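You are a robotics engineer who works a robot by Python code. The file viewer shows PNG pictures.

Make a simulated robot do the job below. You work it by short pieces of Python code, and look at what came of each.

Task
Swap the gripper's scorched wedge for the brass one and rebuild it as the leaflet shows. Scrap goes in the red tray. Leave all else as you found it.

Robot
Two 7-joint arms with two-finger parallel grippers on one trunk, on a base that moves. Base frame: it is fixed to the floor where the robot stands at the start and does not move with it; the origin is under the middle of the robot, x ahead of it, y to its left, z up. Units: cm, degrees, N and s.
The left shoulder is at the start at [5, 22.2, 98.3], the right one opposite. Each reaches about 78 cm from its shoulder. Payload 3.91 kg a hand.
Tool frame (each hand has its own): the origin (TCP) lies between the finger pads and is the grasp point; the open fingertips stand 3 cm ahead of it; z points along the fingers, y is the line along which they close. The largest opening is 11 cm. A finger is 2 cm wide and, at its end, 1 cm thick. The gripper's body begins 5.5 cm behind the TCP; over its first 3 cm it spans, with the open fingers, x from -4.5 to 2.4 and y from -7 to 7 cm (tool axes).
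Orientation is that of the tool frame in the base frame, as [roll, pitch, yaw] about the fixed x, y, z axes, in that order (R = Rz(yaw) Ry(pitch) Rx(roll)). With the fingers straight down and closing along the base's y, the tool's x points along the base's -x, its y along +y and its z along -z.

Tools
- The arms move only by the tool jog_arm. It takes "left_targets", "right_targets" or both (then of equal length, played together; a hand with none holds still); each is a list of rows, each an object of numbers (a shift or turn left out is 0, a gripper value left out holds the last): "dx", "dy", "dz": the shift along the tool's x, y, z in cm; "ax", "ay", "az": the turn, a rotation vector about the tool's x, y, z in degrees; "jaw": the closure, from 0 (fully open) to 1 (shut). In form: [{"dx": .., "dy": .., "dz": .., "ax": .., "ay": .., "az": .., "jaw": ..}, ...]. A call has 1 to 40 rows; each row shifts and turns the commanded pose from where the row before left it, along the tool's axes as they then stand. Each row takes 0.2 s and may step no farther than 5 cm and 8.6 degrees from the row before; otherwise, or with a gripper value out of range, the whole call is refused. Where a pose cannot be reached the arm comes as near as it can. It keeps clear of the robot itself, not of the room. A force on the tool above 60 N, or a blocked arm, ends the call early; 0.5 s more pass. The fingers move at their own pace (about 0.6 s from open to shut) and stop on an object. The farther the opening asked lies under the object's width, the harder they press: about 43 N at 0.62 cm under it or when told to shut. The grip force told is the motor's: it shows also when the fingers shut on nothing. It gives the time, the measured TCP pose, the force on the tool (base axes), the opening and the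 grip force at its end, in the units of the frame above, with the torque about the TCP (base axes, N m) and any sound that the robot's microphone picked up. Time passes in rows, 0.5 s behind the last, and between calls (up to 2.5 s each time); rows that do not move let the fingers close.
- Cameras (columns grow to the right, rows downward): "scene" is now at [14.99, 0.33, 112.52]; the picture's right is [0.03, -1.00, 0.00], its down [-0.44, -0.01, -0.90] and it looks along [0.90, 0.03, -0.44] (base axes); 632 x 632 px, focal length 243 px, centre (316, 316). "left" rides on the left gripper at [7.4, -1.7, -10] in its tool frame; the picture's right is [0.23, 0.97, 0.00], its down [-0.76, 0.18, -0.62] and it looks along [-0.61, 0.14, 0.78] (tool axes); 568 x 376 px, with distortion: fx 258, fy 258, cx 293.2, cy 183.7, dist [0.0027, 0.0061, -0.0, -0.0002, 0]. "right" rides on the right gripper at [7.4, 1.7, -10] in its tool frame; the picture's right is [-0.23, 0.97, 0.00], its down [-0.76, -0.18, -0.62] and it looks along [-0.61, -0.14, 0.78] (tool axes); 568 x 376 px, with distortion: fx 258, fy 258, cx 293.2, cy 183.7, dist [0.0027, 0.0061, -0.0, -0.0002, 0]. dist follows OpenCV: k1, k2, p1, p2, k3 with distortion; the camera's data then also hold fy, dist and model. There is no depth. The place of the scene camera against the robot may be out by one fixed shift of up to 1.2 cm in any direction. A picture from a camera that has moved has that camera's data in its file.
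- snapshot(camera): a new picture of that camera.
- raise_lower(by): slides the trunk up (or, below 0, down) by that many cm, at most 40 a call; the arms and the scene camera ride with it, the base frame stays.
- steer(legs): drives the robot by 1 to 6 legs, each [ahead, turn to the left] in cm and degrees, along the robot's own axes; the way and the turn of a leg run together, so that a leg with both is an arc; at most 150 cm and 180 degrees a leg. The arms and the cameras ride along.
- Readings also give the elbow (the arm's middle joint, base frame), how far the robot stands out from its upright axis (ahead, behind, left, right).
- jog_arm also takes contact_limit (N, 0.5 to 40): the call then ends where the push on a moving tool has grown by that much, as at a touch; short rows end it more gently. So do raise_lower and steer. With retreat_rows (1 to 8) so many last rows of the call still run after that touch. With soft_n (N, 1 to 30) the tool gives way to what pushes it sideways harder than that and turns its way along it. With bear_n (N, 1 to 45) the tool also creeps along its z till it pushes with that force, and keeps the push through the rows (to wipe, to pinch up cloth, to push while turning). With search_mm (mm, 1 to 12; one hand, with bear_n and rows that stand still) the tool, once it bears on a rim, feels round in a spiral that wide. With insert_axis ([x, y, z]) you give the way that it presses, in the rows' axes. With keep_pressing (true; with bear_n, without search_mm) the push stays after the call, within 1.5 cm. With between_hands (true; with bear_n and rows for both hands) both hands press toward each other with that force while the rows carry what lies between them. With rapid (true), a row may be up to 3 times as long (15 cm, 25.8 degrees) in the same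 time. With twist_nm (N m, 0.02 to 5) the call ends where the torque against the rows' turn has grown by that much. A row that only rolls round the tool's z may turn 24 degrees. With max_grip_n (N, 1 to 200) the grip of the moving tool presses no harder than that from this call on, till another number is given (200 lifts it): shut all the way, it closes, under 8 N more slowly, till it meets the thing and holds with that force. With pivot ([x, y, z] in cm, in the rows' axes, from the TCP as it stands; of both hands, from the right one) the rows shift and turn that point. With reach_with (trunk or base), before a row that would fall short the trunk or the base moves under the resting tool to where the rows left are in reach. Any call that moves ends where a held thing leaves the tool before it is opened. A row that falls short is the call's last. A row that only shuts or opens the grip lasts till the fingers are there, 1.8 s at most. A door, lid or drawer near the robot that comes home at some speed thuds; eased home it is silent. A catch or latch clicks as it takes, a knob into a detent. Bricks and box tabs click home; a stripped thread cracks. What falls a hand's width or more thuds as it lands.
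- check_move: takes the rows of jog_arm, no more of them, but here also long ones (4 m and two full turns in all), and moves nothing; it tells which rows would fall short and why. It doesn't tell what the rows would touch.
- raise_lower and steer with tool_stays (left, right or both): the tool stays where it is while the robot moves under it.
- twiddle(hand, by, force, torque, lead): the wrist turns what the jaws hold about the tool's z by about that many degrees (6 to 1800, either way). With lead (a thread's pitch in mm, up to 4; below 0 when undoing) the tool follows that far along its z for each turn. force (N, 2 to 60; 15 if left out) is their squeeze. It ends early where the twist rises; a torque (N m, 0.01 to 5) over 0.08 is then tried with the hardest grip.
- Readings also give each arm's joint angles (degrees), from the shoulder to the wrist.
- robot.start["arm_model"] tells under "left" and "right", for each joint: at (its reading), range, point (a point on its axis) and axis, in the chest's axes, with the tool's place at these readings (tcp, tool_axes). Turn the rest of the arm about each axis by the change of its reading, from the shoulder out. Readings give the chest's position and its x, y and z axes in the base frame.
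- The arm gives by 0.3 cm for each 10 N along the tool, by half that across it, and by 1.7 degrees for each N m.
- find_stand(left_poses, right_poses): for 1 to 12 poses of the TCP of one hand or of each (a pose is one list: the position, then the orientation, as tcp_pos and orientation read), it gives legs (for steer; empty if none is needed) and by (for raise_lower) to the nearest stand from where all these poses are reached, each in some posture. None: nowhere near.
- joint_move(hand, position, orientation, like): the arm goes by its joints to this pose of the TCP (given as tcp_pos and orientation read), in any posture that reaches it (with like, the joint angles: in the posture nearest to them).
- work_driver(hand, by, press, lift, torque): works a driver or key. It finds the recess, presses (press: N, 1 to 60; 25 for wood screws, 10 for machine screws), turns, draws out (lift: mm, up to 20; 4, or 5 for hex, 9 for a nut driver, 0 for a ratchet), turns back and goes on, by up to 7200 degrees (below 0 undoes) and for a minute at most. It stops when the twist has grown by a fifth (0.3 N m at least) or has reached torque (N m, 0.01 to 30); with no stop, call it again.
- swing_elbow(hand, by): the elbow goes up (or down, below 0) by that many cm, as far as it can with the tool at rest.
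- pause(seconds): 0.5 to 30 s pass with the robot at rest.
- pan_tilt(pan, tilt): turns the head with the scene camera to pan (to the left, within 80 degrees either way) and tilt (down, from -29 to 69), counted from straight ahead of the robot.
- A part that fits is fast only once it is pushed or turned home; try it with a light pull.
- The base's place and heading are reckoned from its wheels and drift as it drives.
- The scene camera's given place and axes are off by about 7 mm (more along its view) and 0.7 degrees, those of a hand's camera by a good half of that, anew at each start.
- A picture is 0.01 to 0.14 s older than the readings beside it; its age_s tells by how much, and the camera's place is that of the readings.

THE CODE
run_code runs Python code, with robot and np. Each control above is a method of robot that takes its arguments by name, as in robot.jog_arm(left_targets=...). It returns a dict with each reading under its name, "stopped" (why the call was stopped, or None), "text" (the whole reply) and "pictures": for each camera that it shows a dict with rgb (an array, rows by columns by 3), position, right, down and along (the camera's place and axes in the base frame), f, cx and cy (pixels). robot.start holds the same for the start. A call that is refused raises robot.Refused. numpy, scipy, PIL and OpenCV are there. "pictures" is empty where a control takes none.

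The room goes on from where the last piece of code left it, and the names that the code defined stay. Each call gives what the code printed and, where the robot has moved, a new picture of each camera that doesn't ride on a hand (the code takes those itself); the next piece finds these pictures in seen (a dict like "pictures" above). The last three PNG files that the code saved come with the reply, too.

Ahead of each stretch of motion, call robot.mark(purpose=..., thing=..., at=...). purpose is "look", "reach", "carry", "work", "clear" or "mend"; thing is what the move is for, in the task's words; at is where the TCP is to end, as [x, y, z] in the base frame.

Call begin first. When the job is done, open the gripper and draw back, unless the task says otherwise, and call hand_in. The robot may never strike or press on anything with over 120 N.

Request:
begin()

```text
The code runs in /workdir/runs/start0.
t: 0.0
left_tcp_pos: [47.16, 16.39, 106.77]
left_orientation: [-180.0, 0.0, 179.9]
left_contact_force: [-0.8, 0.9, -0.8]
left_wrist_torque: [0.01, -0.02, 0.01]
left_grip_width: 10.99
left_grasp_force: 0.0
left_joint angles: [121.8, 26.8, -87.9, 68.1, -68.2, 115.2, -133.1]
left_elbow: [28.1, 33.95, 113.04]
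right_tcp_pos: [37.94, -25.09, 109.29]
right_orientation: [180.0, 0.0, -180.0]
right_contact_force: [-0.7, -0.1, 0.0]
right_wrist_torque: [0.0, -0.03, 0.01]
right_grip_width: 11.01
right_grasp_force: 0.1
right_joint angles: [-17.7, 142.5, 43.6, 88.8, -39.9, 101.2, -147.0]
right_elbow: [13.84, -39.02, 120.99]
trunk travel left (down, up): [-22.5, 25.7]
robot x, y, heading: [-0.12, -0.22, -0.0]
stands out: [52.1, 29.3, 40.2, 46.7]
chest position: [0.09, -0.07, 98.36]
chest axes: [[1.0, 0.0, 0.0], [0.0, 1.0, 0.0], [0.0, 0.0, 1.0]]
head pan, tilt: [1.7, 26.3]
at 0 s; pictures: scene
```

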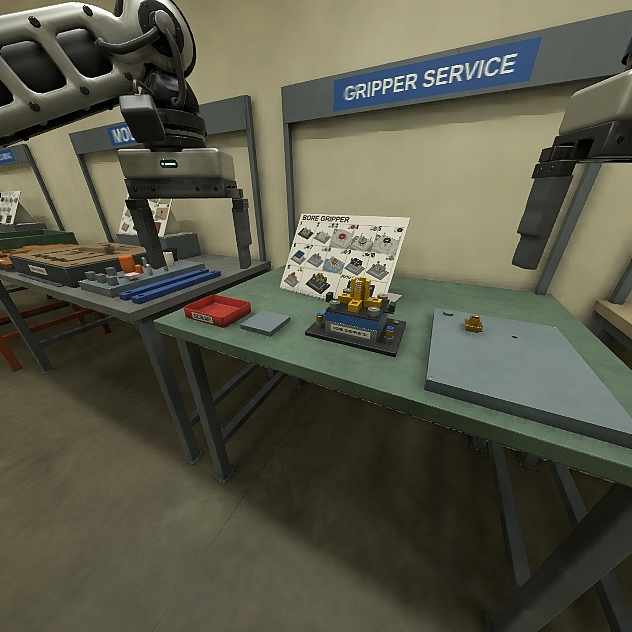

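```python
from PIL import Image
import cv2
print(robot.start.keys())
print(robot.start['arm_model'])
def save(p,name,crop=None,scale=1):
    im=Image.fromarray(p['rgb'] if isinstance(p,dict) else p)
    if crop: im=im.crop(crop)
    if scale!=1: im=im.resize((int(im.width*scale),int(im.height*scale)),Image.LANCZOS)
    im.save(name)
s=robot.snapshot(camera='scene')
print(s.keys()); p=s['pictures']['scene']
print({k:v for k,v in p.items() if k!='rgb'})
save(p,'a.png',(260,200,430,370),6)
l=robot.snapshot(camera='left')['pictures']['left']; save(l,'l.png',None,2)
r=robot.snapshot(camera='right')['pictures']['right']; save(r,'r.png',None,2)
```

```text
dict_keys(['stopped', 'text', 't', 'left_tcp_pos', 'left_orientation', 'left_contact_force', 'left_wrist_torque', 'left_grip_width', 'left_grasp_force', 'left_joint angles', 'left_elbow', 'right_tcp_pos', 'right_orientation', 'right_contact_force', 'right_wrist_torque', 'right_grip_width', 'right_grasp_force', 'right_joint angles', 'right_elbow', 'trunk travel left (down, up)', 'robot x, y, heading', 'stands out', 'chest position', 'chest axes', 'head pan, tilt', 'pictures', 'arm_model'])
{'left': {'at': [121.85, 26.8, -87.85, 68.15, -68.17, 115.16, -133.14], 'range': [[-66.0, 170.0], [-23.0, 147.0], [-147.0, 147.0], [2.0, 144.0], [-164.0, 164.0], [-115.0, 115.0], [-172.0, 172.0]], 'point': [[5.0, 15.78, 0.0], [5.0, 22.22, 0.0], [11.77, 26.25, 4.21], [28.29, 33.86, 14.56], [35.13, 29.27, 19.15], [47.26, 16.35, 27.48], [47.26, 16.35, 21.98]], 'axis': [[0.0, -1.0, 0.0], [-0.5277, 0.0, 0.8495], [-0.7582, -0.4508, -0.471], [0.5416, -0.0335, -0.8399], [-0.619, 0.6601, -0.4255], [0.7293, 0.6842, 0.0004], [-0.0005, 0.0, 1.0]], 'slides': [False, False, False, False, False, False, False], 'tcp': [47.27, 16.35, 8.48], 'tool_axes': [[-1.0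, -0.0005, -0.0005], [-0.0005, 1.0, 0.0], [0.0005, 0.0, -1.0]]}, 'right': {'at': [-17.72, 142.53, 43.6, 88.78, -39.93, 101.22, -146.98], 'range': [[-66.0, 170.0], [-23.0, 147.0], [-147.0, 147.0], [2.0, 144.0], [-164.0, 164.0], [-115.0, 115.0], [-172.0, 172.0]], 'point': [[5.0, -15.78, 0.0], [5.0, -22.22, 0.0], [7.16, -27.65, 6.75], [13.83, -39.23, 22.86], [21.85, -35.55, 26.16], [37.96, -25.08, 29.98], [37.96, -25.08, 24.48]], 'axis': [[0.0, -1.0, 0.0], [-0.9525, 0.0, 0.3044], [0.2416, -0.6083, 0.7561], [-0.5228, 0.5748, 0.6295], [0.8225, 0.5343, 0.1951], [-0.5448, 0.8386, 0.0001], [0.0004, 0.0003, -1.0]], 'slides': [False, False, False, False, False, False, False], 'tcp': [37.97, -25.08, 10.98], 'tool_axes': [[-1.0, 0.0003, -0.0004], [0.0003, 1.0, 0.0003], [0.0004, 0.0003, -1.0]]}}
dict_keys(['stopped', 'text', 'taken', 'pictures'])
{'position': array([ 14.99,   0.33, 112.52]), 'right': array([ 0.0303, -0.9995,  0.    ]), 'down': array([-0.4422, -0.0134, -0.8968]), 'along': array([ 0.8964,  0.0272, -0.4424]), 'f': 243.3, 'cx': 316.0, 'cy': 316.0, 'age_s': 0.041}
at 0 s; pictures: a.png, l.png, r.png
```

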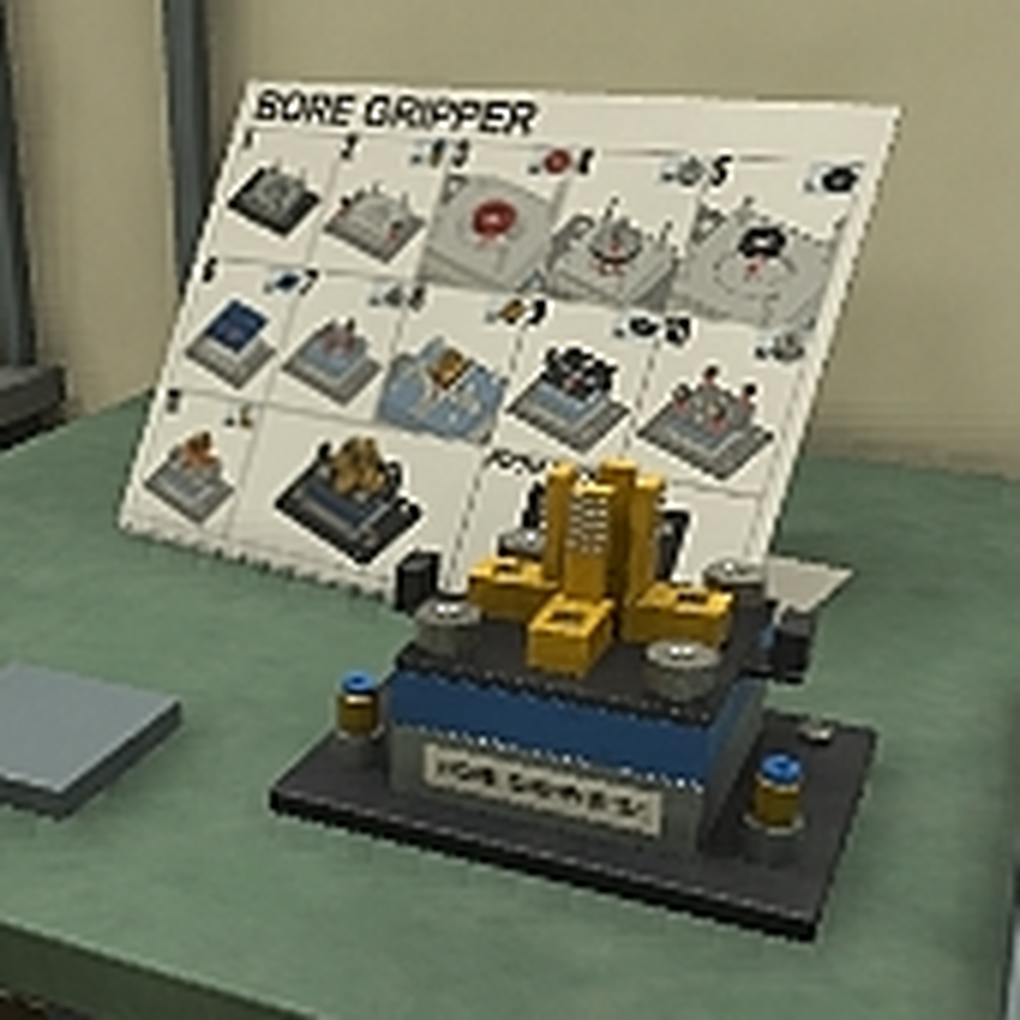

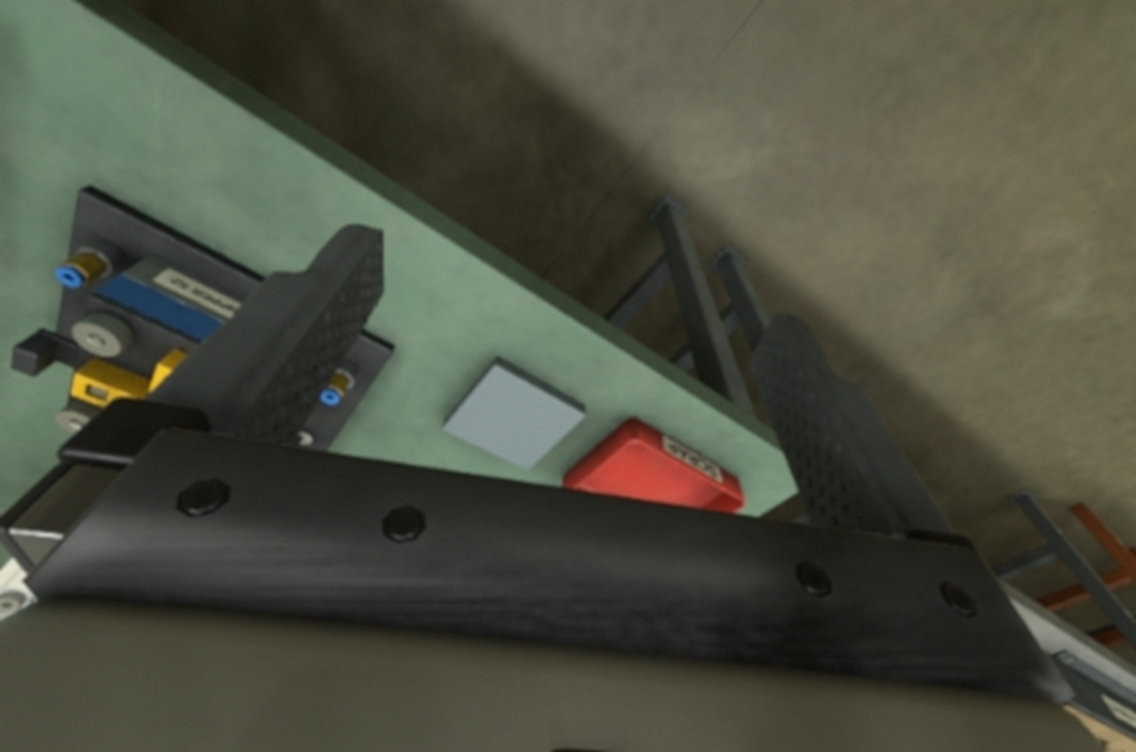

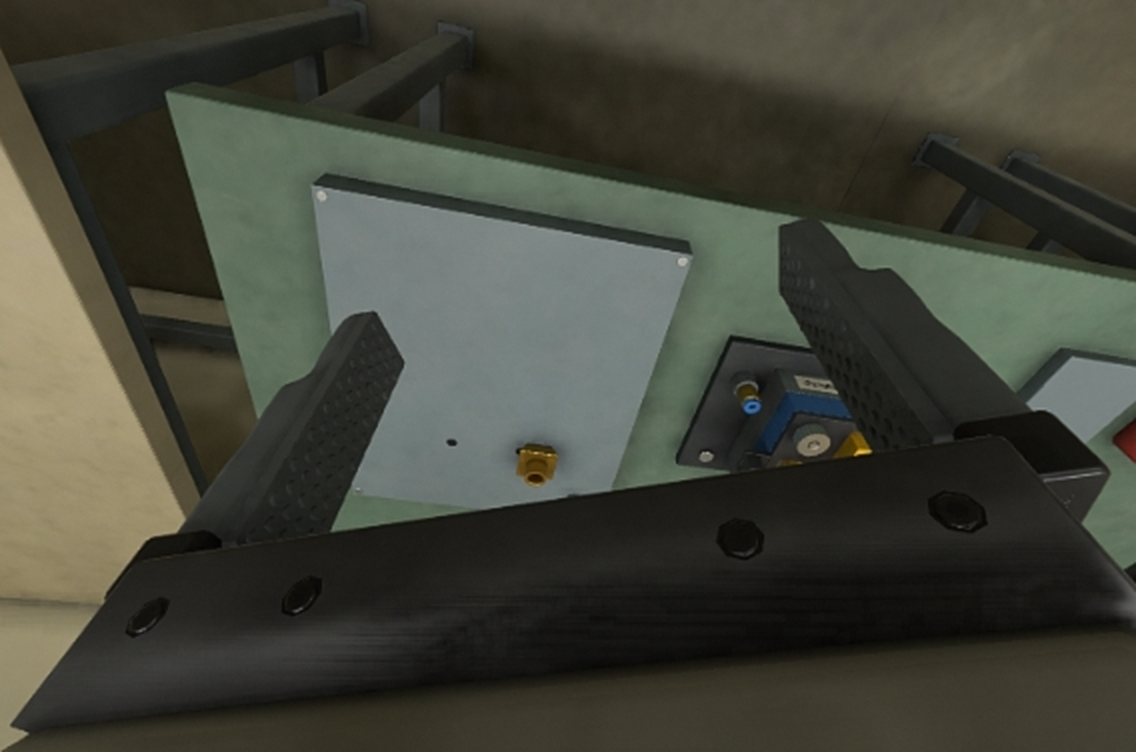

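```python
print({k:v for k,v in l.items() if k!='rgb'})
print({k:v for k,v in r.items() if k!='rgb'})
from scipy.spatial.transform import Rotation as Rot
def ray(p,u,v):
    fx=p['f']; fy=p.get('fy',fx)
    x=(u-p['cx'])/fx; y=(v-p['cy'])/fy
    if 'dist' in p and p['dist'] is not None:
        K=np.array([[fx,0,p['cx']],[0,fy,p['cy']],[0,0,1.]])
        x,y=cv2.undistortPoints(np.array([[[u,v]]],float),K,np.array(p['dist'],float))[0,0]
    d=np.array(p['along'])+x*np.array(p['right'])+y*np.array(p['down'])
    return np.array(p['position'],float),d/np.linalg.norm(d)
def onz(p,u,v,z):
    o,d=ray(p,u,v); return o+d*(z-o[2])/d[2]
def tri(*obs):
    A=np.zeros((3,3));b=np.zeros(3);rs=[]
    for p,u,v in obs:
        o,d=ray(p,u,v);M=np.eye(3)-np.outer(d,d);A+=M;b+=M@o;rs.append((o,M))
    X=np.linalg.solve(A,b)
    return X,[round(float(np.linalg.norm(M@(X-o))),2) for o,M in rs]
def proj(p,X):
    X=np.atleast_2d(np.array(X,float))-np.array(p['position'])
    z=X@np.array(p['along']);x=X@np.array(p['right'])/z;y=X@np.array(p['down'])/z
    if 'dist' in p and p['dist'] is not None:
        k1,k2,p1,p2,k3=p['dist'];r2=x*x+y*y;k=1+k1*r2+k2*r2**2+k3*r2**3
        x,y=x*k+2*p1*x*y+p2*(r2+2*x*x),y*k+p1*(r2+2*y*y)+2*p2*x*y
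    return np.stack([p['cx']+p['f']*x,p['cy']+p.get('fy',p['f'])*y],-1)
np.set_printoptions(precision=2,suppress=True,linewidth=150)
P0,L0,R0=p,l,r
# base plate front right top corner
print('plate FR',tri((p,260+818/6,200+925/6),(l,87/2,190/2),(r,731/2,338/2)))
print('plate FL',tri((p,260+272/6,200+792/6),(l,393/2,348/2)))
print('blue R',tri((p,260+781/6,200+766/6),(l,68/2,277/2),(r,752/2,407/2)))
print('blue L',tri((p,260+357/6,200+683/6),(l,330/2,396/2)))
print('nut FR',tri((p,260+682/6,200+654/6),(l,97/2,339/2),(r,814/2,445/2)))
print('big plate FL',tri((p,426,377),(r,692/2,255/2)))
print('wedge',tri((p,474,317),(r,535/2,479/2)))
print('table corner',tri((p,155,321),(l,800/2,490/2)))
save(p,'a.png',(140,280,632,500),3)
```

```text
{'position': array([ 39.95,  14.65, 116.66]), 'right': array([-0.2278,  0.9737, -0.0014]), 'down': array([0.7612, 0.179 , 0.6233]), 'along': array([ 0.6072,  0.1409, -0.782 ]), 'f': 258.0, 'cx': 293.2, 'cy': 183.7, 'fy': 258.0, 'dist': array([ 0.0027,  0.0061, -0.    , -0.0002,  0.    ]), 'model': 'radial', 'age_s': 0.05}
{'position': array([ 30.64, -23.33, 119.28]), 'right': array([0.2285, 0.9736, 0.0033]), 'down': array([ 0.7609, -0.1807,  0.6232]), 'along': array([ 0.6073, -0.1399, -0.7821]), 'f': 258.0, 'cx': 293.2, 'cy': 183.7, 'fy': 258.0, 'dist': array([ 0.0027,  0.0061, -0.    , -0.0002,  0.    ]), 'model': 'radial', 'age_s': 0.044}
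plate FR (array([ 60.58, -16.41,  80.56]), [0.19, 0.04, 0.17])
plate FL (array([69.02,  4.62, 81.31]), [0.1, 0.1])
blue R (array([ 65.04, -15.75,  85.06]), [0.33, 0.2, 0.2])
blue L (array([71.64,  0.97, 85.39]), [0.24, 0.24])
nut FR (array([ 66.44, -11.72,  89.18]), [0.3, 0.21, 0.22])
big plate FL (array([ 50.62, -19.12,  82.4 ]), [0.38, 0.38])
wedge (array([ 70.44, -37.72,  85.21]), [0.32, 0.32])
table corner (array([83.26, 52.9 , 76.5 ]), [1.27, 1.27])
at 0 s; pictures: a.png
```

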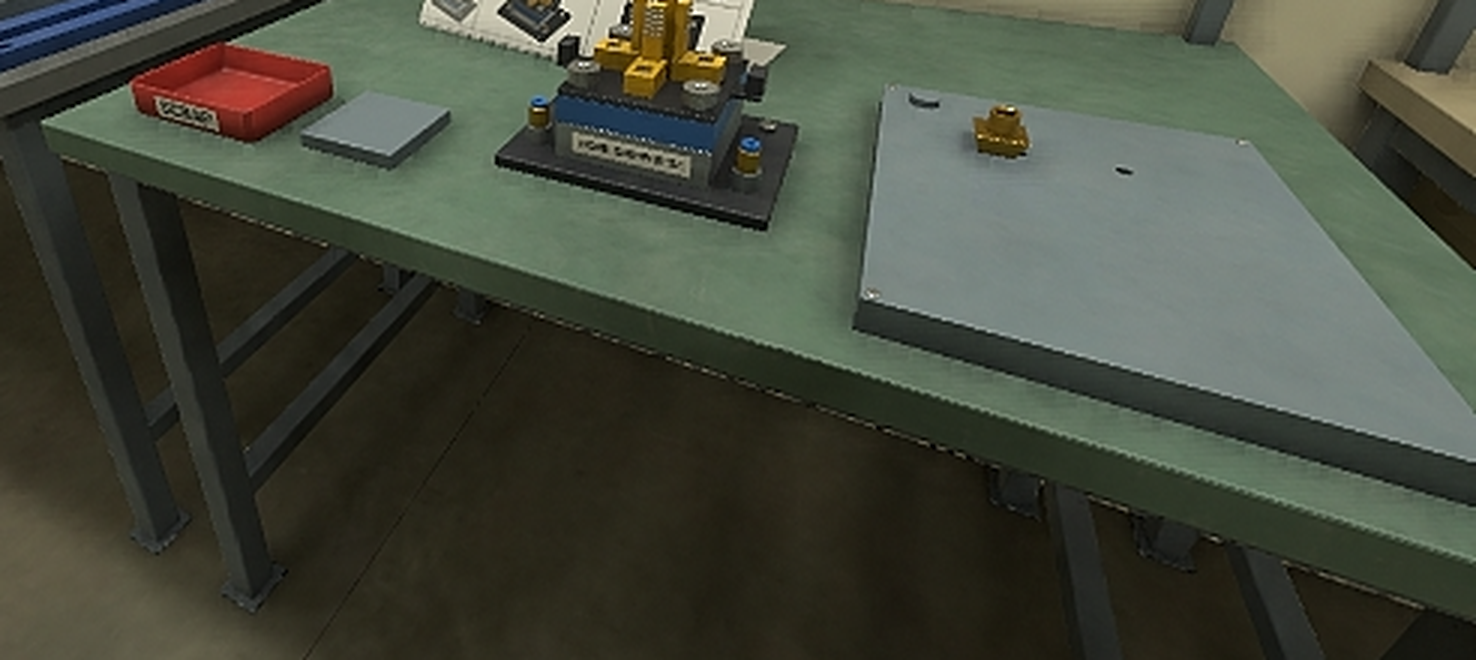

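```python
for n,(u,v) in dict(corner=(155,321),e1=(140+800/3,280+343/3),e2=(140+1470/3,280+563/3),e3=(140+400/3,280+225/3),
   sm1=(140+393/3,280+167/3),sm2=(140+302/3,280+145/3),sm3=(140+451/3,280+121/3),tray1=(140+250/3,280+141/3),tray2=(140+137/3,280+114/3),tray3=(140+331/3,280+94/3),
   pl1=(140+765/3,280+231/3),pl2=(140+497/3,280+166/3),big=(140+854/3,280+329/3),leafL=(280,288),back=(140+1235/3,280+43/3)).items():
    print(n,onz(p,u,v,80))
print('R', onz(r,168/2,90/2,80),onz(r,1130/2,278/2,80), 'big',onz(r,312/2,185/2,82.3),onz(r,692/2,255/2,82.3),onz(r,357/2,493/2,82.3), 'hole',onz(r,451/2,442/2,82.3))
print('L',onz(l,70/2,0,80),onz(l,800/2,490/2,80),onz(l,400/2,205/2,80))
```

```text
corner [76.19 48.9  80.  ]
e1 [ 49.03 -15.22  80.  ]
e2 [ 36.42 -40.95  80.  ]
e3 [60.5  11.44 80.  ]
sm1 [68.99 13.66 80.  ]
sm2 [72.62 22.73 80.  ]
sm3 [77.8   9.72 80.  ]
tray1 [73.23 27.75 80.  ]
tray2 [78.37 41.   80.  ]
tray3 [83.57 23.06 80.  ]
pl1 [ 60.56 -16.09  80.  ]
pl2 [69.44  4.67 80.  ]
big [ 50.34 -18.95  80.  ]
leafL [105.38  17.26  80.  ]
back [101.56 -83.97  80.  ]
R [ 31.27 -52.39  80.  ] [62.36 16.88 80.  ] big [ 38.66 -45.17  82.3 ] [ 50.33 -19.35  82.3 ] [ 71.06 -59.37  82.3 ] hole [ 65.72 -45.82  82.3 ]
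L [ 48.94 -13.73  80.  ] [80.02 48.51 80.  ] [56.83  4.65 80.  ]
at 0 s; pictures: none, as the robot has not moved
```

```python
robot.mark(purpose='reach',thing='gripper on the bench',at=[79.8,4.1,106.8])
o=robot.steer(legs=[[2,17],[27.5,0],[2,-41]])
print(o['text'])
```

```text
t: 4.9
left_tcp_pos: [80.03, 4.64, 106.82]
left_orientation: [-179.9, 0.0, 156.5]
left_contact_force: [0.9, 0.5, 1.3]
left_wrist_torque: [0.03, 0.01, -0.03]
left_grip_width: 10.99
left_grasp_force: 0.1
left_joint angles: [121.8, 26.7, -87.8, 68.0, -68.3, 115.3, -133.2]
left_elbow: [69.69, 28.19, 112.99]
right_tcp_pos: [54.99, -29.74, 109.37]
right_orientation: [180.0, 0.0, 156.4]
right_contact_force: [-0.8, 0.5, 0.1]
right_wrist_torque: [0.0, -0.01, -0.02]
right_grip_width: 11.01
right_grasp_force: 0.1
right_joint angles: [-17.7, 142.5, 43.6, 88.7, -39.9, 101.3, -147.0]
right_elbow: [27.38, -33.1, 121.05]
trunk travel left (down, up): [-22.5, 25.7]
robot x, y, heading: [30.01, 8.42, -23.8]
stands out: [52.1, 29.3, 40.2, 46.7]
chest position: [30.09, 8.56, 98.34]
chest axes: [[0.9168, -0.3992, 0.0], [0.3992, 0.9168, -0.0002], [0.0001, 0.0002, 1.0]]
head pan, tilt: [1.7, 26.3]
at 5 s; pictures: scene
```

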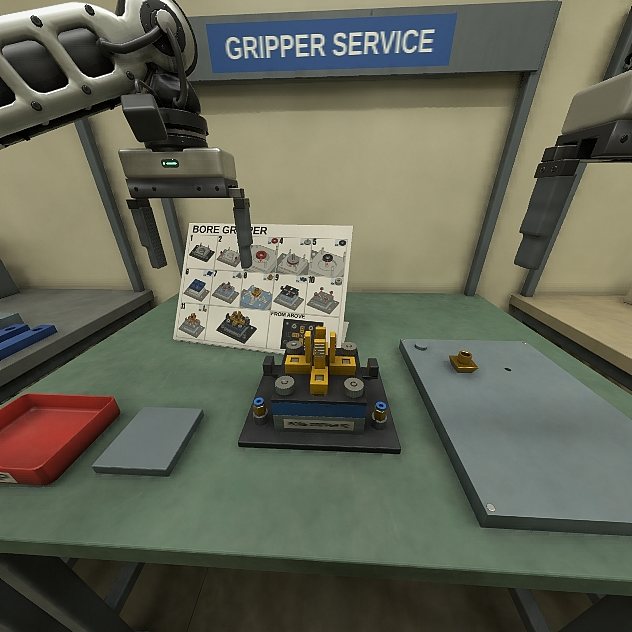

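```python
def snap(c,n=1):
    ps=[robot.snapshot(camera=c)['pictures'][c] for i in range(n)]
    q=dict(ps[-1]); q['rgb']=np.mean([x['rgb'].astype(float) for x in ps],0).round().astype(np.uint8); return q
P1=snap('scene',4); L1=snap('left',4); R1=snap('right',4)
save(P1,'a.png',(165,215,365,365),7)
save(P1,'b.png',(230,310,410,460),7)
im=np.vstack([L1['rgb'][::-1,::-1],R1['rgb'][::-1,::-1]]); save(im,'c.png',None,2)
```

```text
at 5 s; pictures: a.png, b.png, c.png
```

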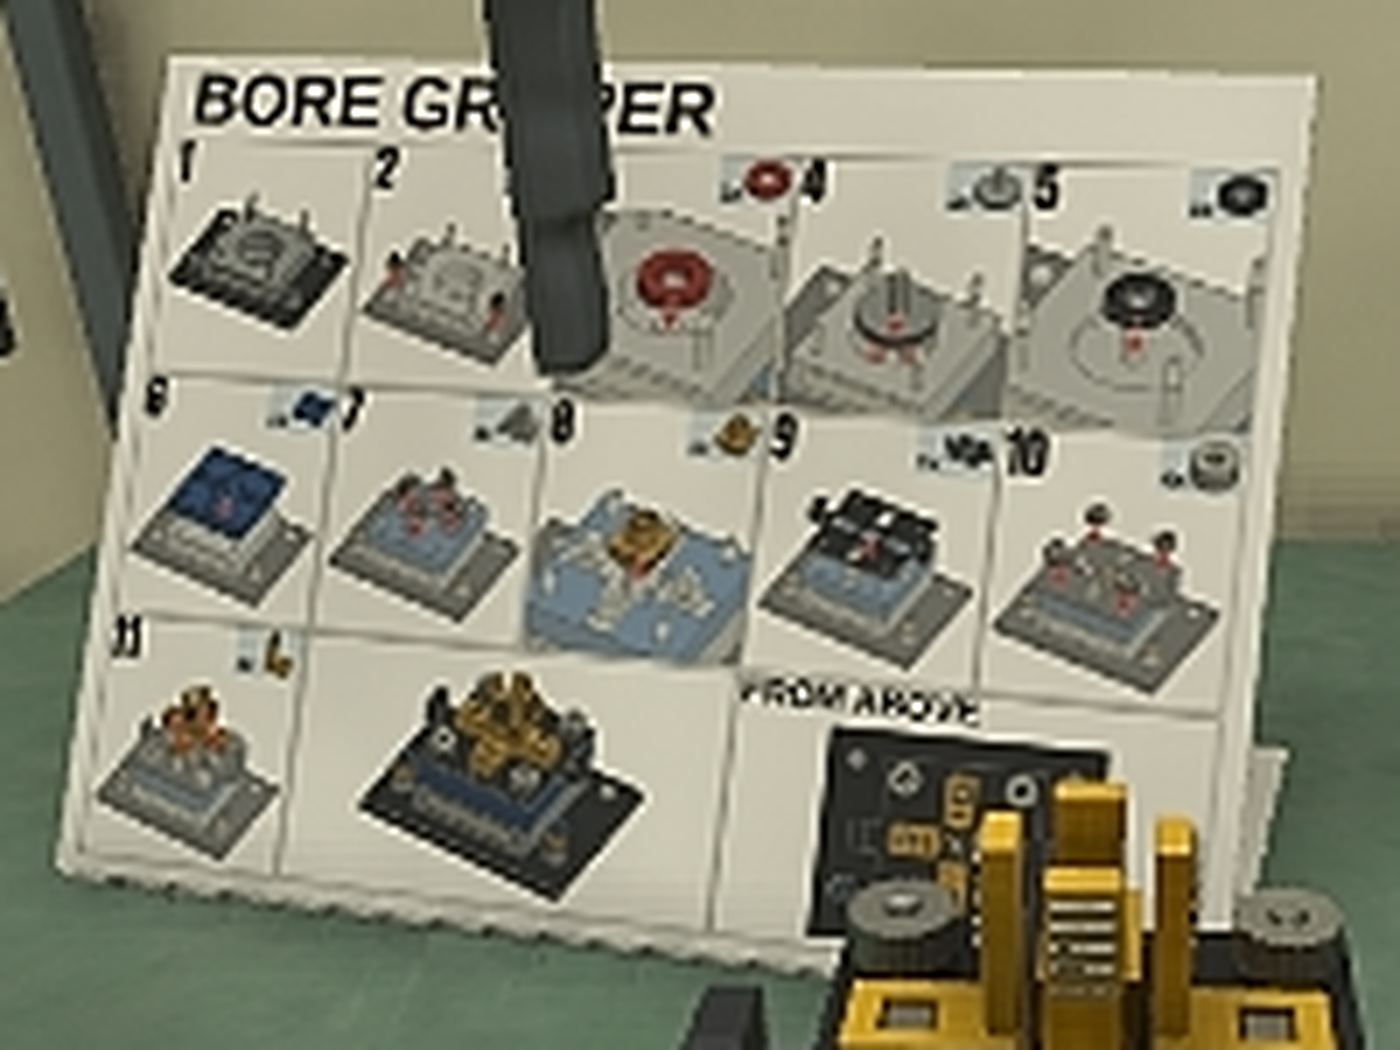

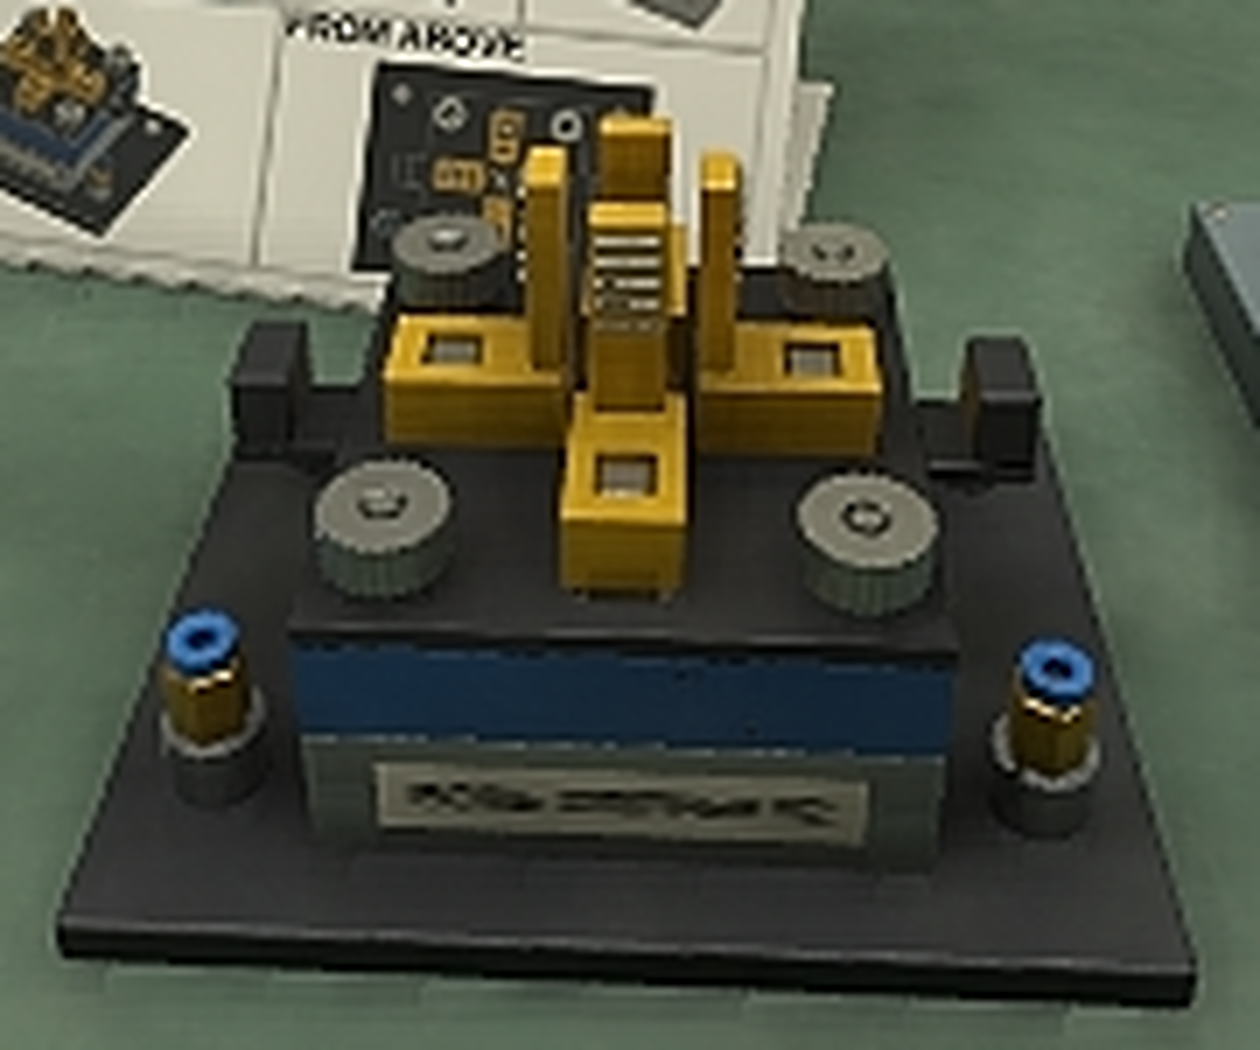

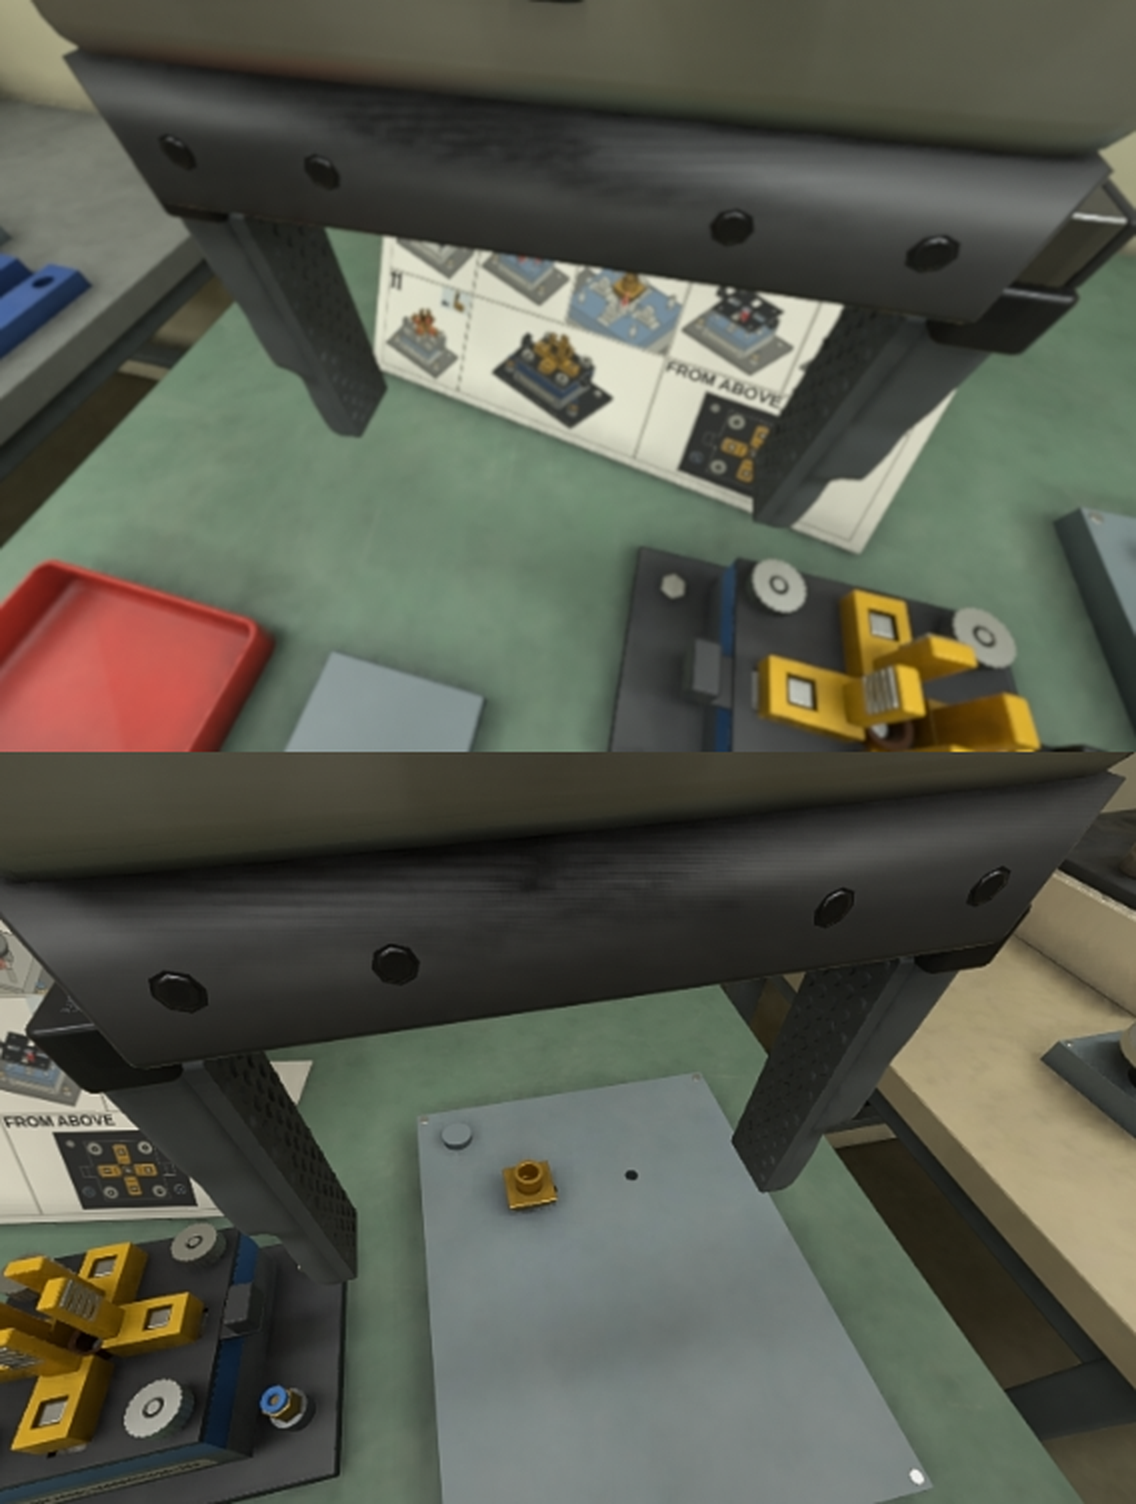

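```python
def crop(p,box,sc,flip=False,grid=10,gamma=1.0):
    # enlarged crop with tick labels in original pixel coords
    from PIL import ImageDraw
    x0,y0,x1,y1=box
    a=p['rgb']
    if gamma!=1: a=(255*(a/255.)**gamma).astype(np.uint8)
    im=Image.fromarray(a).crop(box).resize((int((x1-x0)*sc),int((y1-y0)*sc)),Image.BICUBIC)
    if flip: im=im.rotate(180)
    d=ImageDraw.Draw(im)
    if grid:
        for x in range((x0//grid+1)*grid,x1,grid):
            X=(x-x0+.5)*sc
            if flip: X=im.width-X
            d.line([(X,0),(X,6)],fill=(255,0,255)); d.text((X-8,7),str(x),fill=(255,255,0))
        for y in range((y0//grid+1)*grid,y1,grid):
            Y=(y-y0+.5)*sc
            if flip: Y=im.height-Y
            d.line([(0,Y),(6,Y)],fill=(255,0,255)); d.text((8,Y-5),str(y),fill=(255,255,0))
    return im
crop(R1,(385,0,568,160),7,True,gamma=.75).save('a.png')
crop(L1,(20,0,270,120),6,True,gamma=.75).save('b.png')
crop(L1,(130,110,390,265),6,True).save('c.png')
```

```text
at 5 s; pictures: a.png, b.png, c.png
```

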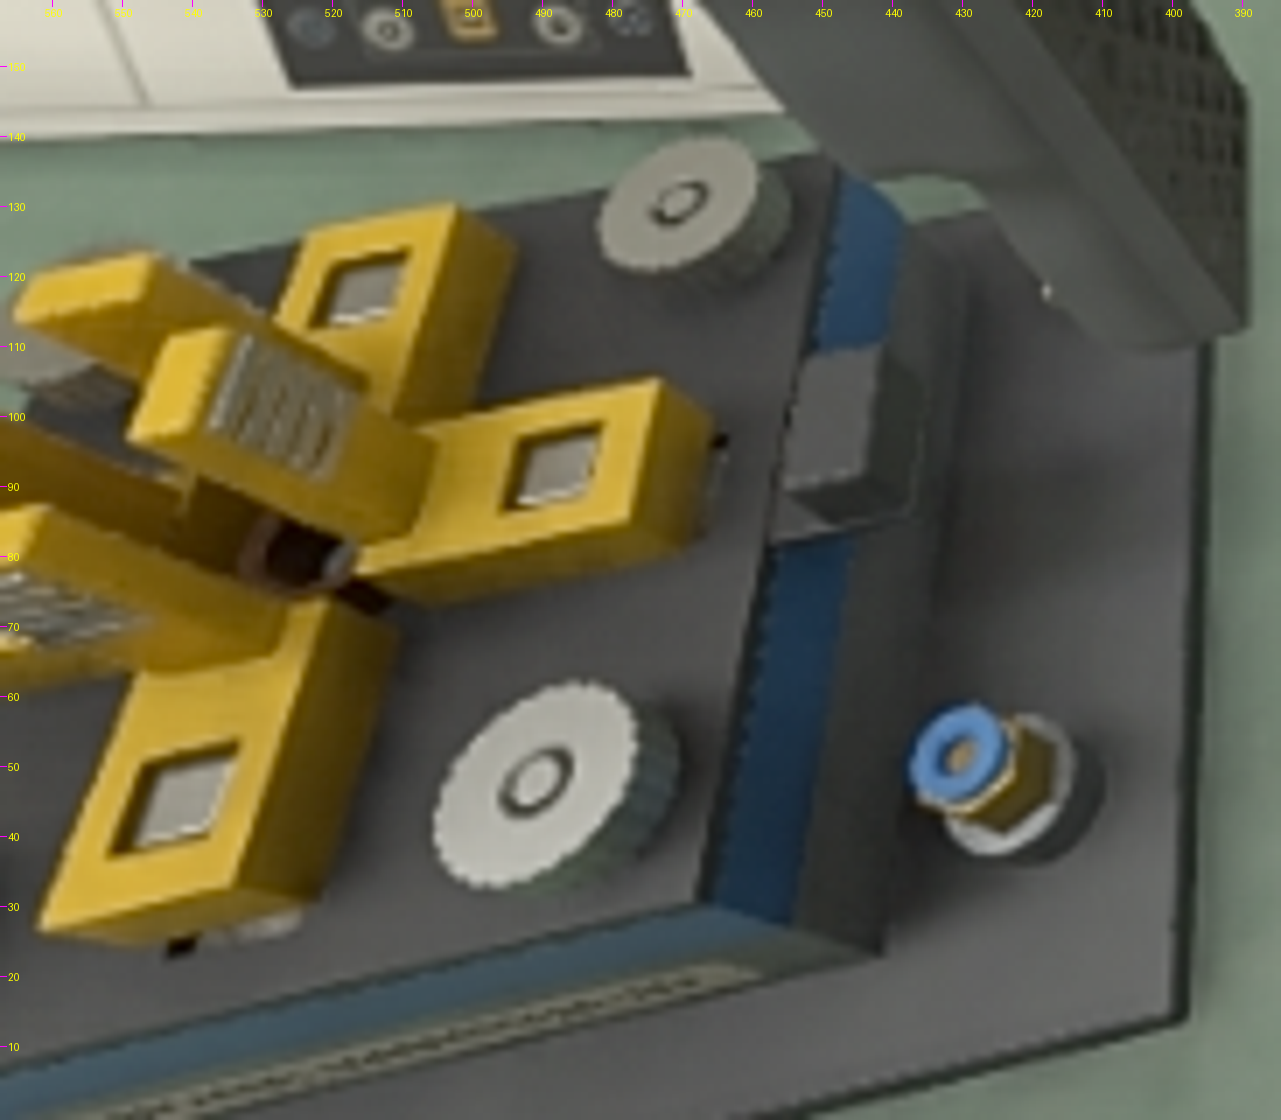

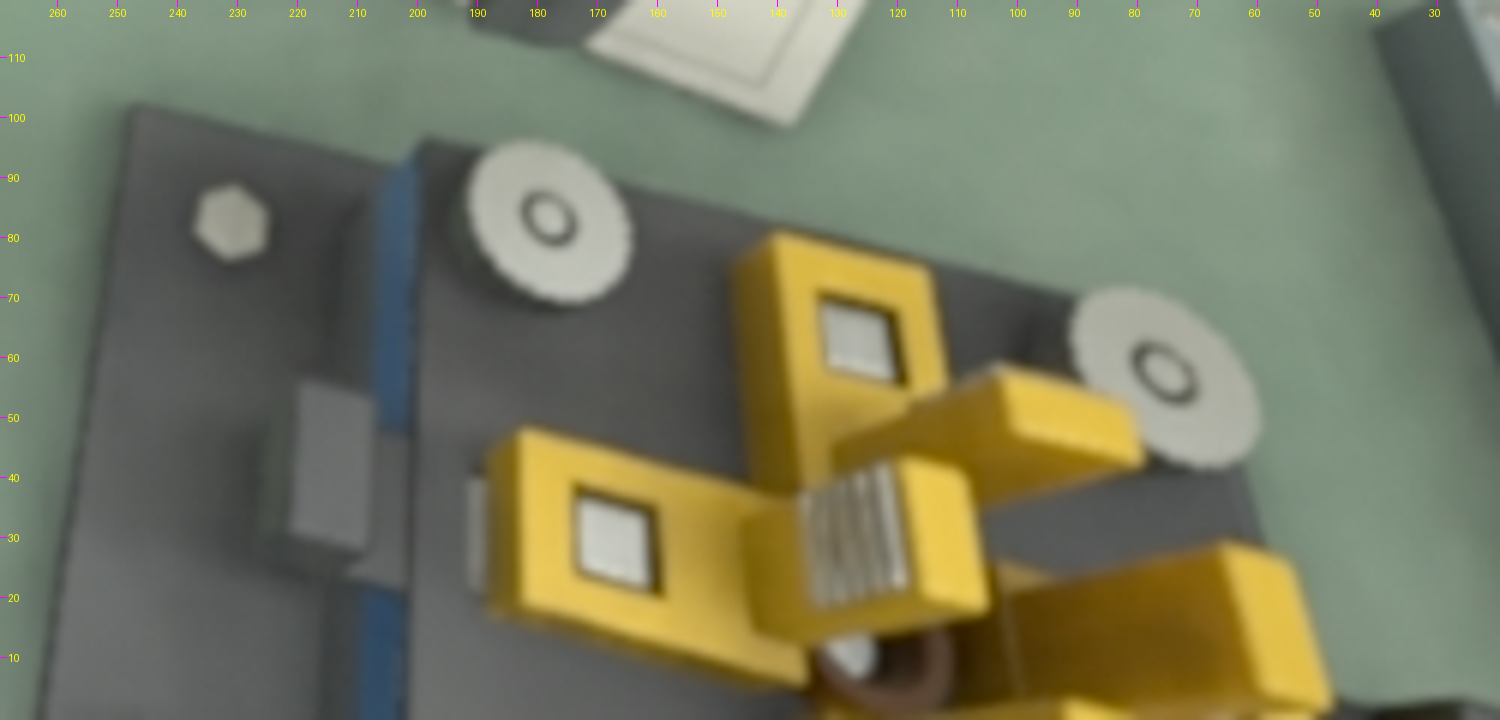

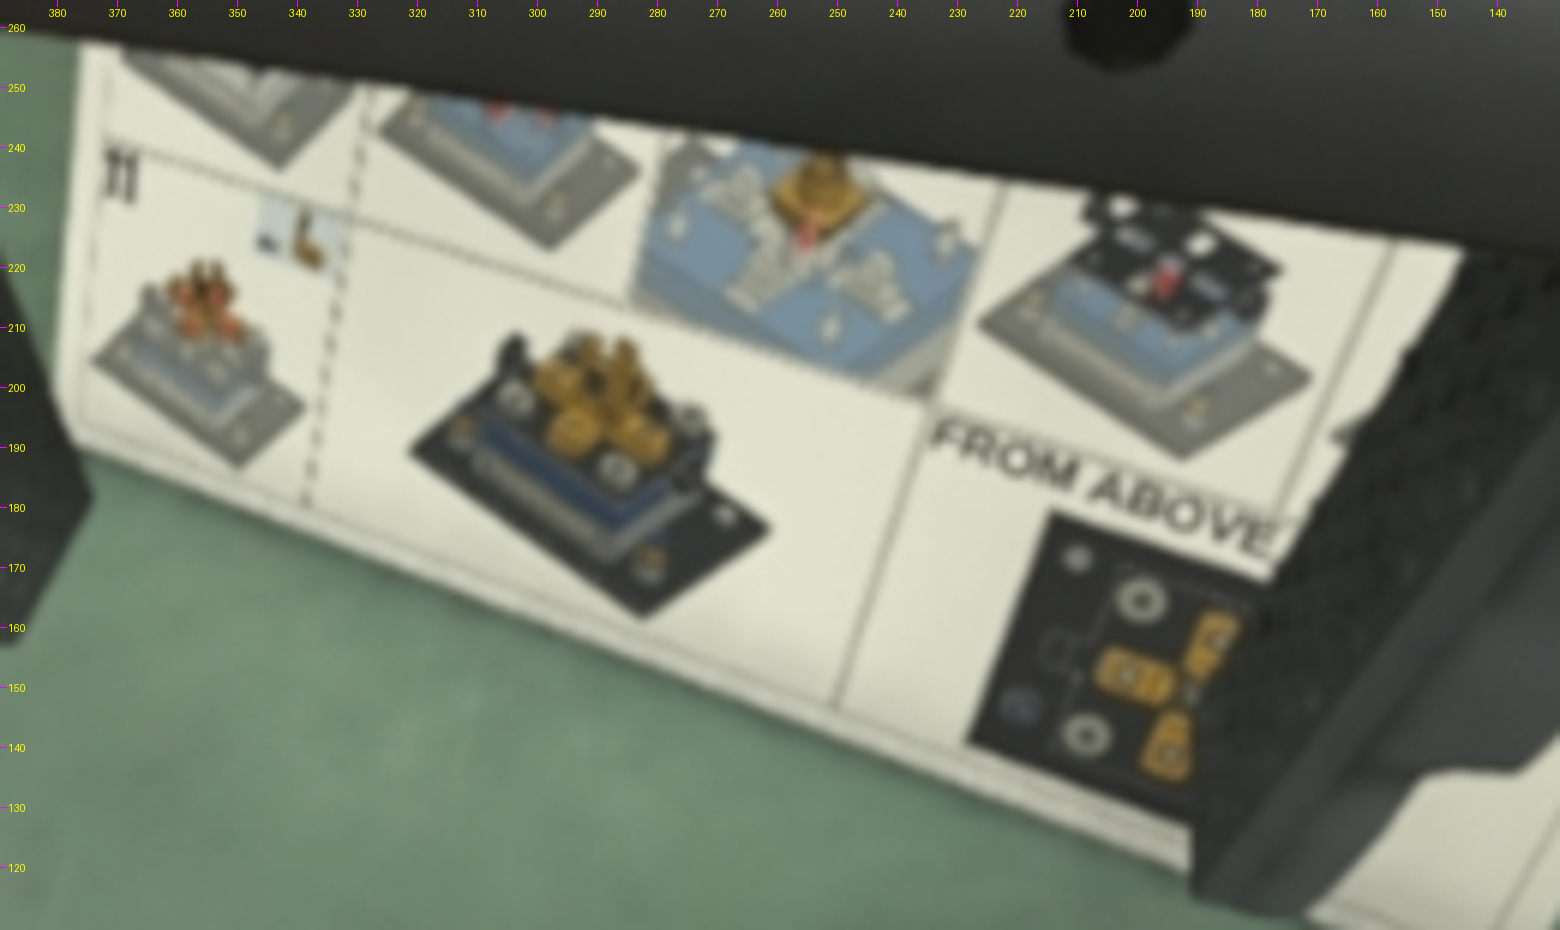

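```python
def unc(box,sc,flip=False):
    x0,y0,x1,y1=box
    return (lambda X,Y:(x1-X/sc,y1-Y/sc)) if flip else (lambda X,Y:(x0+X/sc,y0+Y/sc))
fs=unc((230,310,410,460),7); fr=unc((385,0,568,160),7,True); fl=unc((20,0,270,120),6,True)
TH=np.radians(-23.8)
def Rz(a): return np.array([[np.cos(a),-np.sin(a),0],[np.sin(a),np.cos(a),0],[0,0,1]])
def toB(X): return Rz(TH).T@np.array(X,float)
def toW(X): return Rz(TH)@np.array(X,float)
feat=dict(
 nutFR=dict(s=(867,517),r=(536,783)),
 nutBR=dict(s=(833,249),r=(678,203),l=(1164,374)),
 nutBL=dict(s=(447,240),l=(549,219)),
 holeF=dict(s=(626,474),r=(173,800)),
 holeR=dict(s=(812,358),r=(552,467)),
 holeB=dict(r=(360,289),l=(860,338)),
 holeL=dict(s=(451,348),l=(617,541)),
 topR=dict(s=(720,163),r=(180,385),l=(1277,628)),
 topB=dict(s=(636,124),r=(88,290),l=(1070,415)),
 topL=dict(s=(546,157),l=(945,535)),
 lugR=dict(s=(1003,367),r=(835,417)),
 lugL=dict(s=(268,350),l=(330,465)),
 covFR=dict(s=(960,650),r=(697,897)),
 covBL=dict(s=(388,258),l=(425,138)),
 blue=dict(s=(1057,668),r=(960,757)),
 plFR=dict(s=(1196,962),r=(1173,1013)),
 wedge=dict(r=(297,553),l=(885,655)),
)
cam=dict(s=(P1,fs),r=(R1,fr),l=(L1,fl))
for n,f in feat.items():
    X,e=tri(*[(cam[c][0],*cam[c][1](*xy)) for c,xy in f.items()])
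    print(n,toB(X),e,list(f))
for q in (P1,L1,R1): print(toB(q['position']))
```

```text
nutFR [65.52 15.96 88.94] [0.14, 0.14] ['s', 'r']
nutBR [75.07 15.68 89.17] [0.23, 0.13, 0.14] ['s', 'r', 'l']
nutBL [75.05 25.37 89.37] [0.19, 0.19] ['s', 'l']
holeF [66.37 20.82 89.23] [0.08, 0.08] ['s', 'r']
holeR [70.48 16.71 89.14] [0.1, 0.1] ['s', 'r']
holeB [74.33 20.37 89.5 ] [0.01, 0.01] ['r', 'l']
holeL [70.26 24.68 89.63] [0.21, 0.21] ['s', 'l']
topR [70.27 18.77 94.31] [0.24, 0.17, 0.13] ['s', 'r', 'l']
topB [72.17 20.57 94.24] [0.23, 0.12, 0.16] ['s', 'r', 'l']
topL [70.18 22.56 94.6 ] [0.12, 0.12] ['s', 'l']
lugR [70.44 12.4  88.98] [0.16, 0.16] ['s', 'r']
lugL [70.35 28.86 89.37] [0.19, 0.19] ['s', 'l']
covFR [63.82 14.23 87.2 ] [0.12, 0.12] ['s', 'r']
covBL [76.63 27.1  87.79] [0.27, 0.27] ['s', 'l']
blue [65.77 11.62 84.7 ] [0.18, 0.18] ['s', 'r']
plFR [61.8   9.15 80.88] [0.26, 0.26] ['s', 'r']
wedge [69.95 20.43 88.89] [0.0, 0.0] ['r', 'l']
[ 39.19  20.4  112.52]
[ 64.1   34.76 116.75]
[ 54.94  -3.28 119.28]
at 5 s; pictures: none, as the robot has not moved
```

```python
from scipy.spatial.transform import Slerp
ST={'o':o}; LOG=[]
def upd(o):
    ST['o']=o; LOG.append({k:v for k,v in o.items() if k!='pictures'}); return o
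def poseW(h,o=None):
    o=o or ST['o']; return np.array(o[h+'_tcp_pos'],float),Rot.from_euler('xyz',o[h+'_orientation'],degrees=True)
RB=Rot.from_euler('z',TH)
def Rdown(yaw):  # yaw: CCW from the default (camera toward the robot), in bench frame
    return Rot.from_euler('xyz',[180,0,180+np.degrees(TH)+yaw],degrees=True)
def poseB(h,o=None):
    p,R=poseW(h,o); d=(RB.inv()*R*Rdown(0).inv()*RB).as_euler('xyz',degrees=True)
    return toB(p),d
def rows_from(p0,R0,pts):
    rows=[];p,R=p0,R0
    for q,Q,j in pts:
        d=R.inv().apply(q-p); a=(R.inv()*Q).as_rotvec(degrees=True)
        r=dict(dx=float(d[0]),dy=float(d[1]),dz=float(d[2]),ax=float(a[0]),ay=float(a[1]),az=float(a[2]))
        if j is not None: r['jaw']=float(j)
        rows.append(r);p,R=q,Q
    return rows
def jaw(w): return float(np.clip(1-w/11,0,1))
def show(o,hs=('right',)):
    print('t',o['t'],'stopped:',o['stopped'],'chest z',o['chest position'][2], {k:v for k,v in o.items() if 'sound' in k or 'heard' in k})
    for h in hs:
        p,d=poseB(h,o); print(' ',h,p,d,'F',toB(o[h+'_contact_force']),'T',toB(o[h+'_wrist_torque']),'w',o[h+'_grip_width'],'g',o[h+'_grasp_force'],o[h+'_joint angles'])
show(o,('left','right'))
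p0,R0_=poseW('right')
tests=[((66.3,20.6,99),0),((66.3,20.6,90.7),0),((66.3,20.6,96),0),((60,-3,96),0),((60,-3,85.6),0),((70.3,16.6,99),-90),((70.3,16.6,90.7),-90),((70.3,24.6,99),-90),((75.1,25.4,90.7),-90),((79.7,-5.8,95),0),((79.7,-5.8,87),0)]
c=robot.check_move(right_targets=rows_from(p0,R0_,[(toW(q),Rdown(y),None) for q,y in tests]))
print(c['text'])
```

```text
t 4.9 stopped: None chest z 98.34 {}
  left [ 71.35  36.54 106.82] [-0.1  0.   0.3] F [0.62 0.82 1.3 ] T [ 0.02  0.02 -0.03] w 10.99 g 0.1 [121.8, 26.7, -87.8, 68.0, -68.3, 115.3, -133.2]
  right [ 62.32  -5.02 109.37] [0.  0.  0.2] F [-0.93  0.13  0.1 ] T [ 0.   -0.01 -0.02] w 11.01 g 0.1 [-17.7, 142.5, 43.6, 88.7, -39.9, 101.3, -147.0]
right hand would fall short: row 1, 2, 3, 4, 6, 7, 8, 9, 10 (row 1: joint 2 at its end (1 is at the shoulder); short by 15.2 cm and 0.0 degrees; another posture of the arm reaches the last pose; with reach_with the robot looks for a place from which the rows are in reach)
at 5 s; pictures: scene
```

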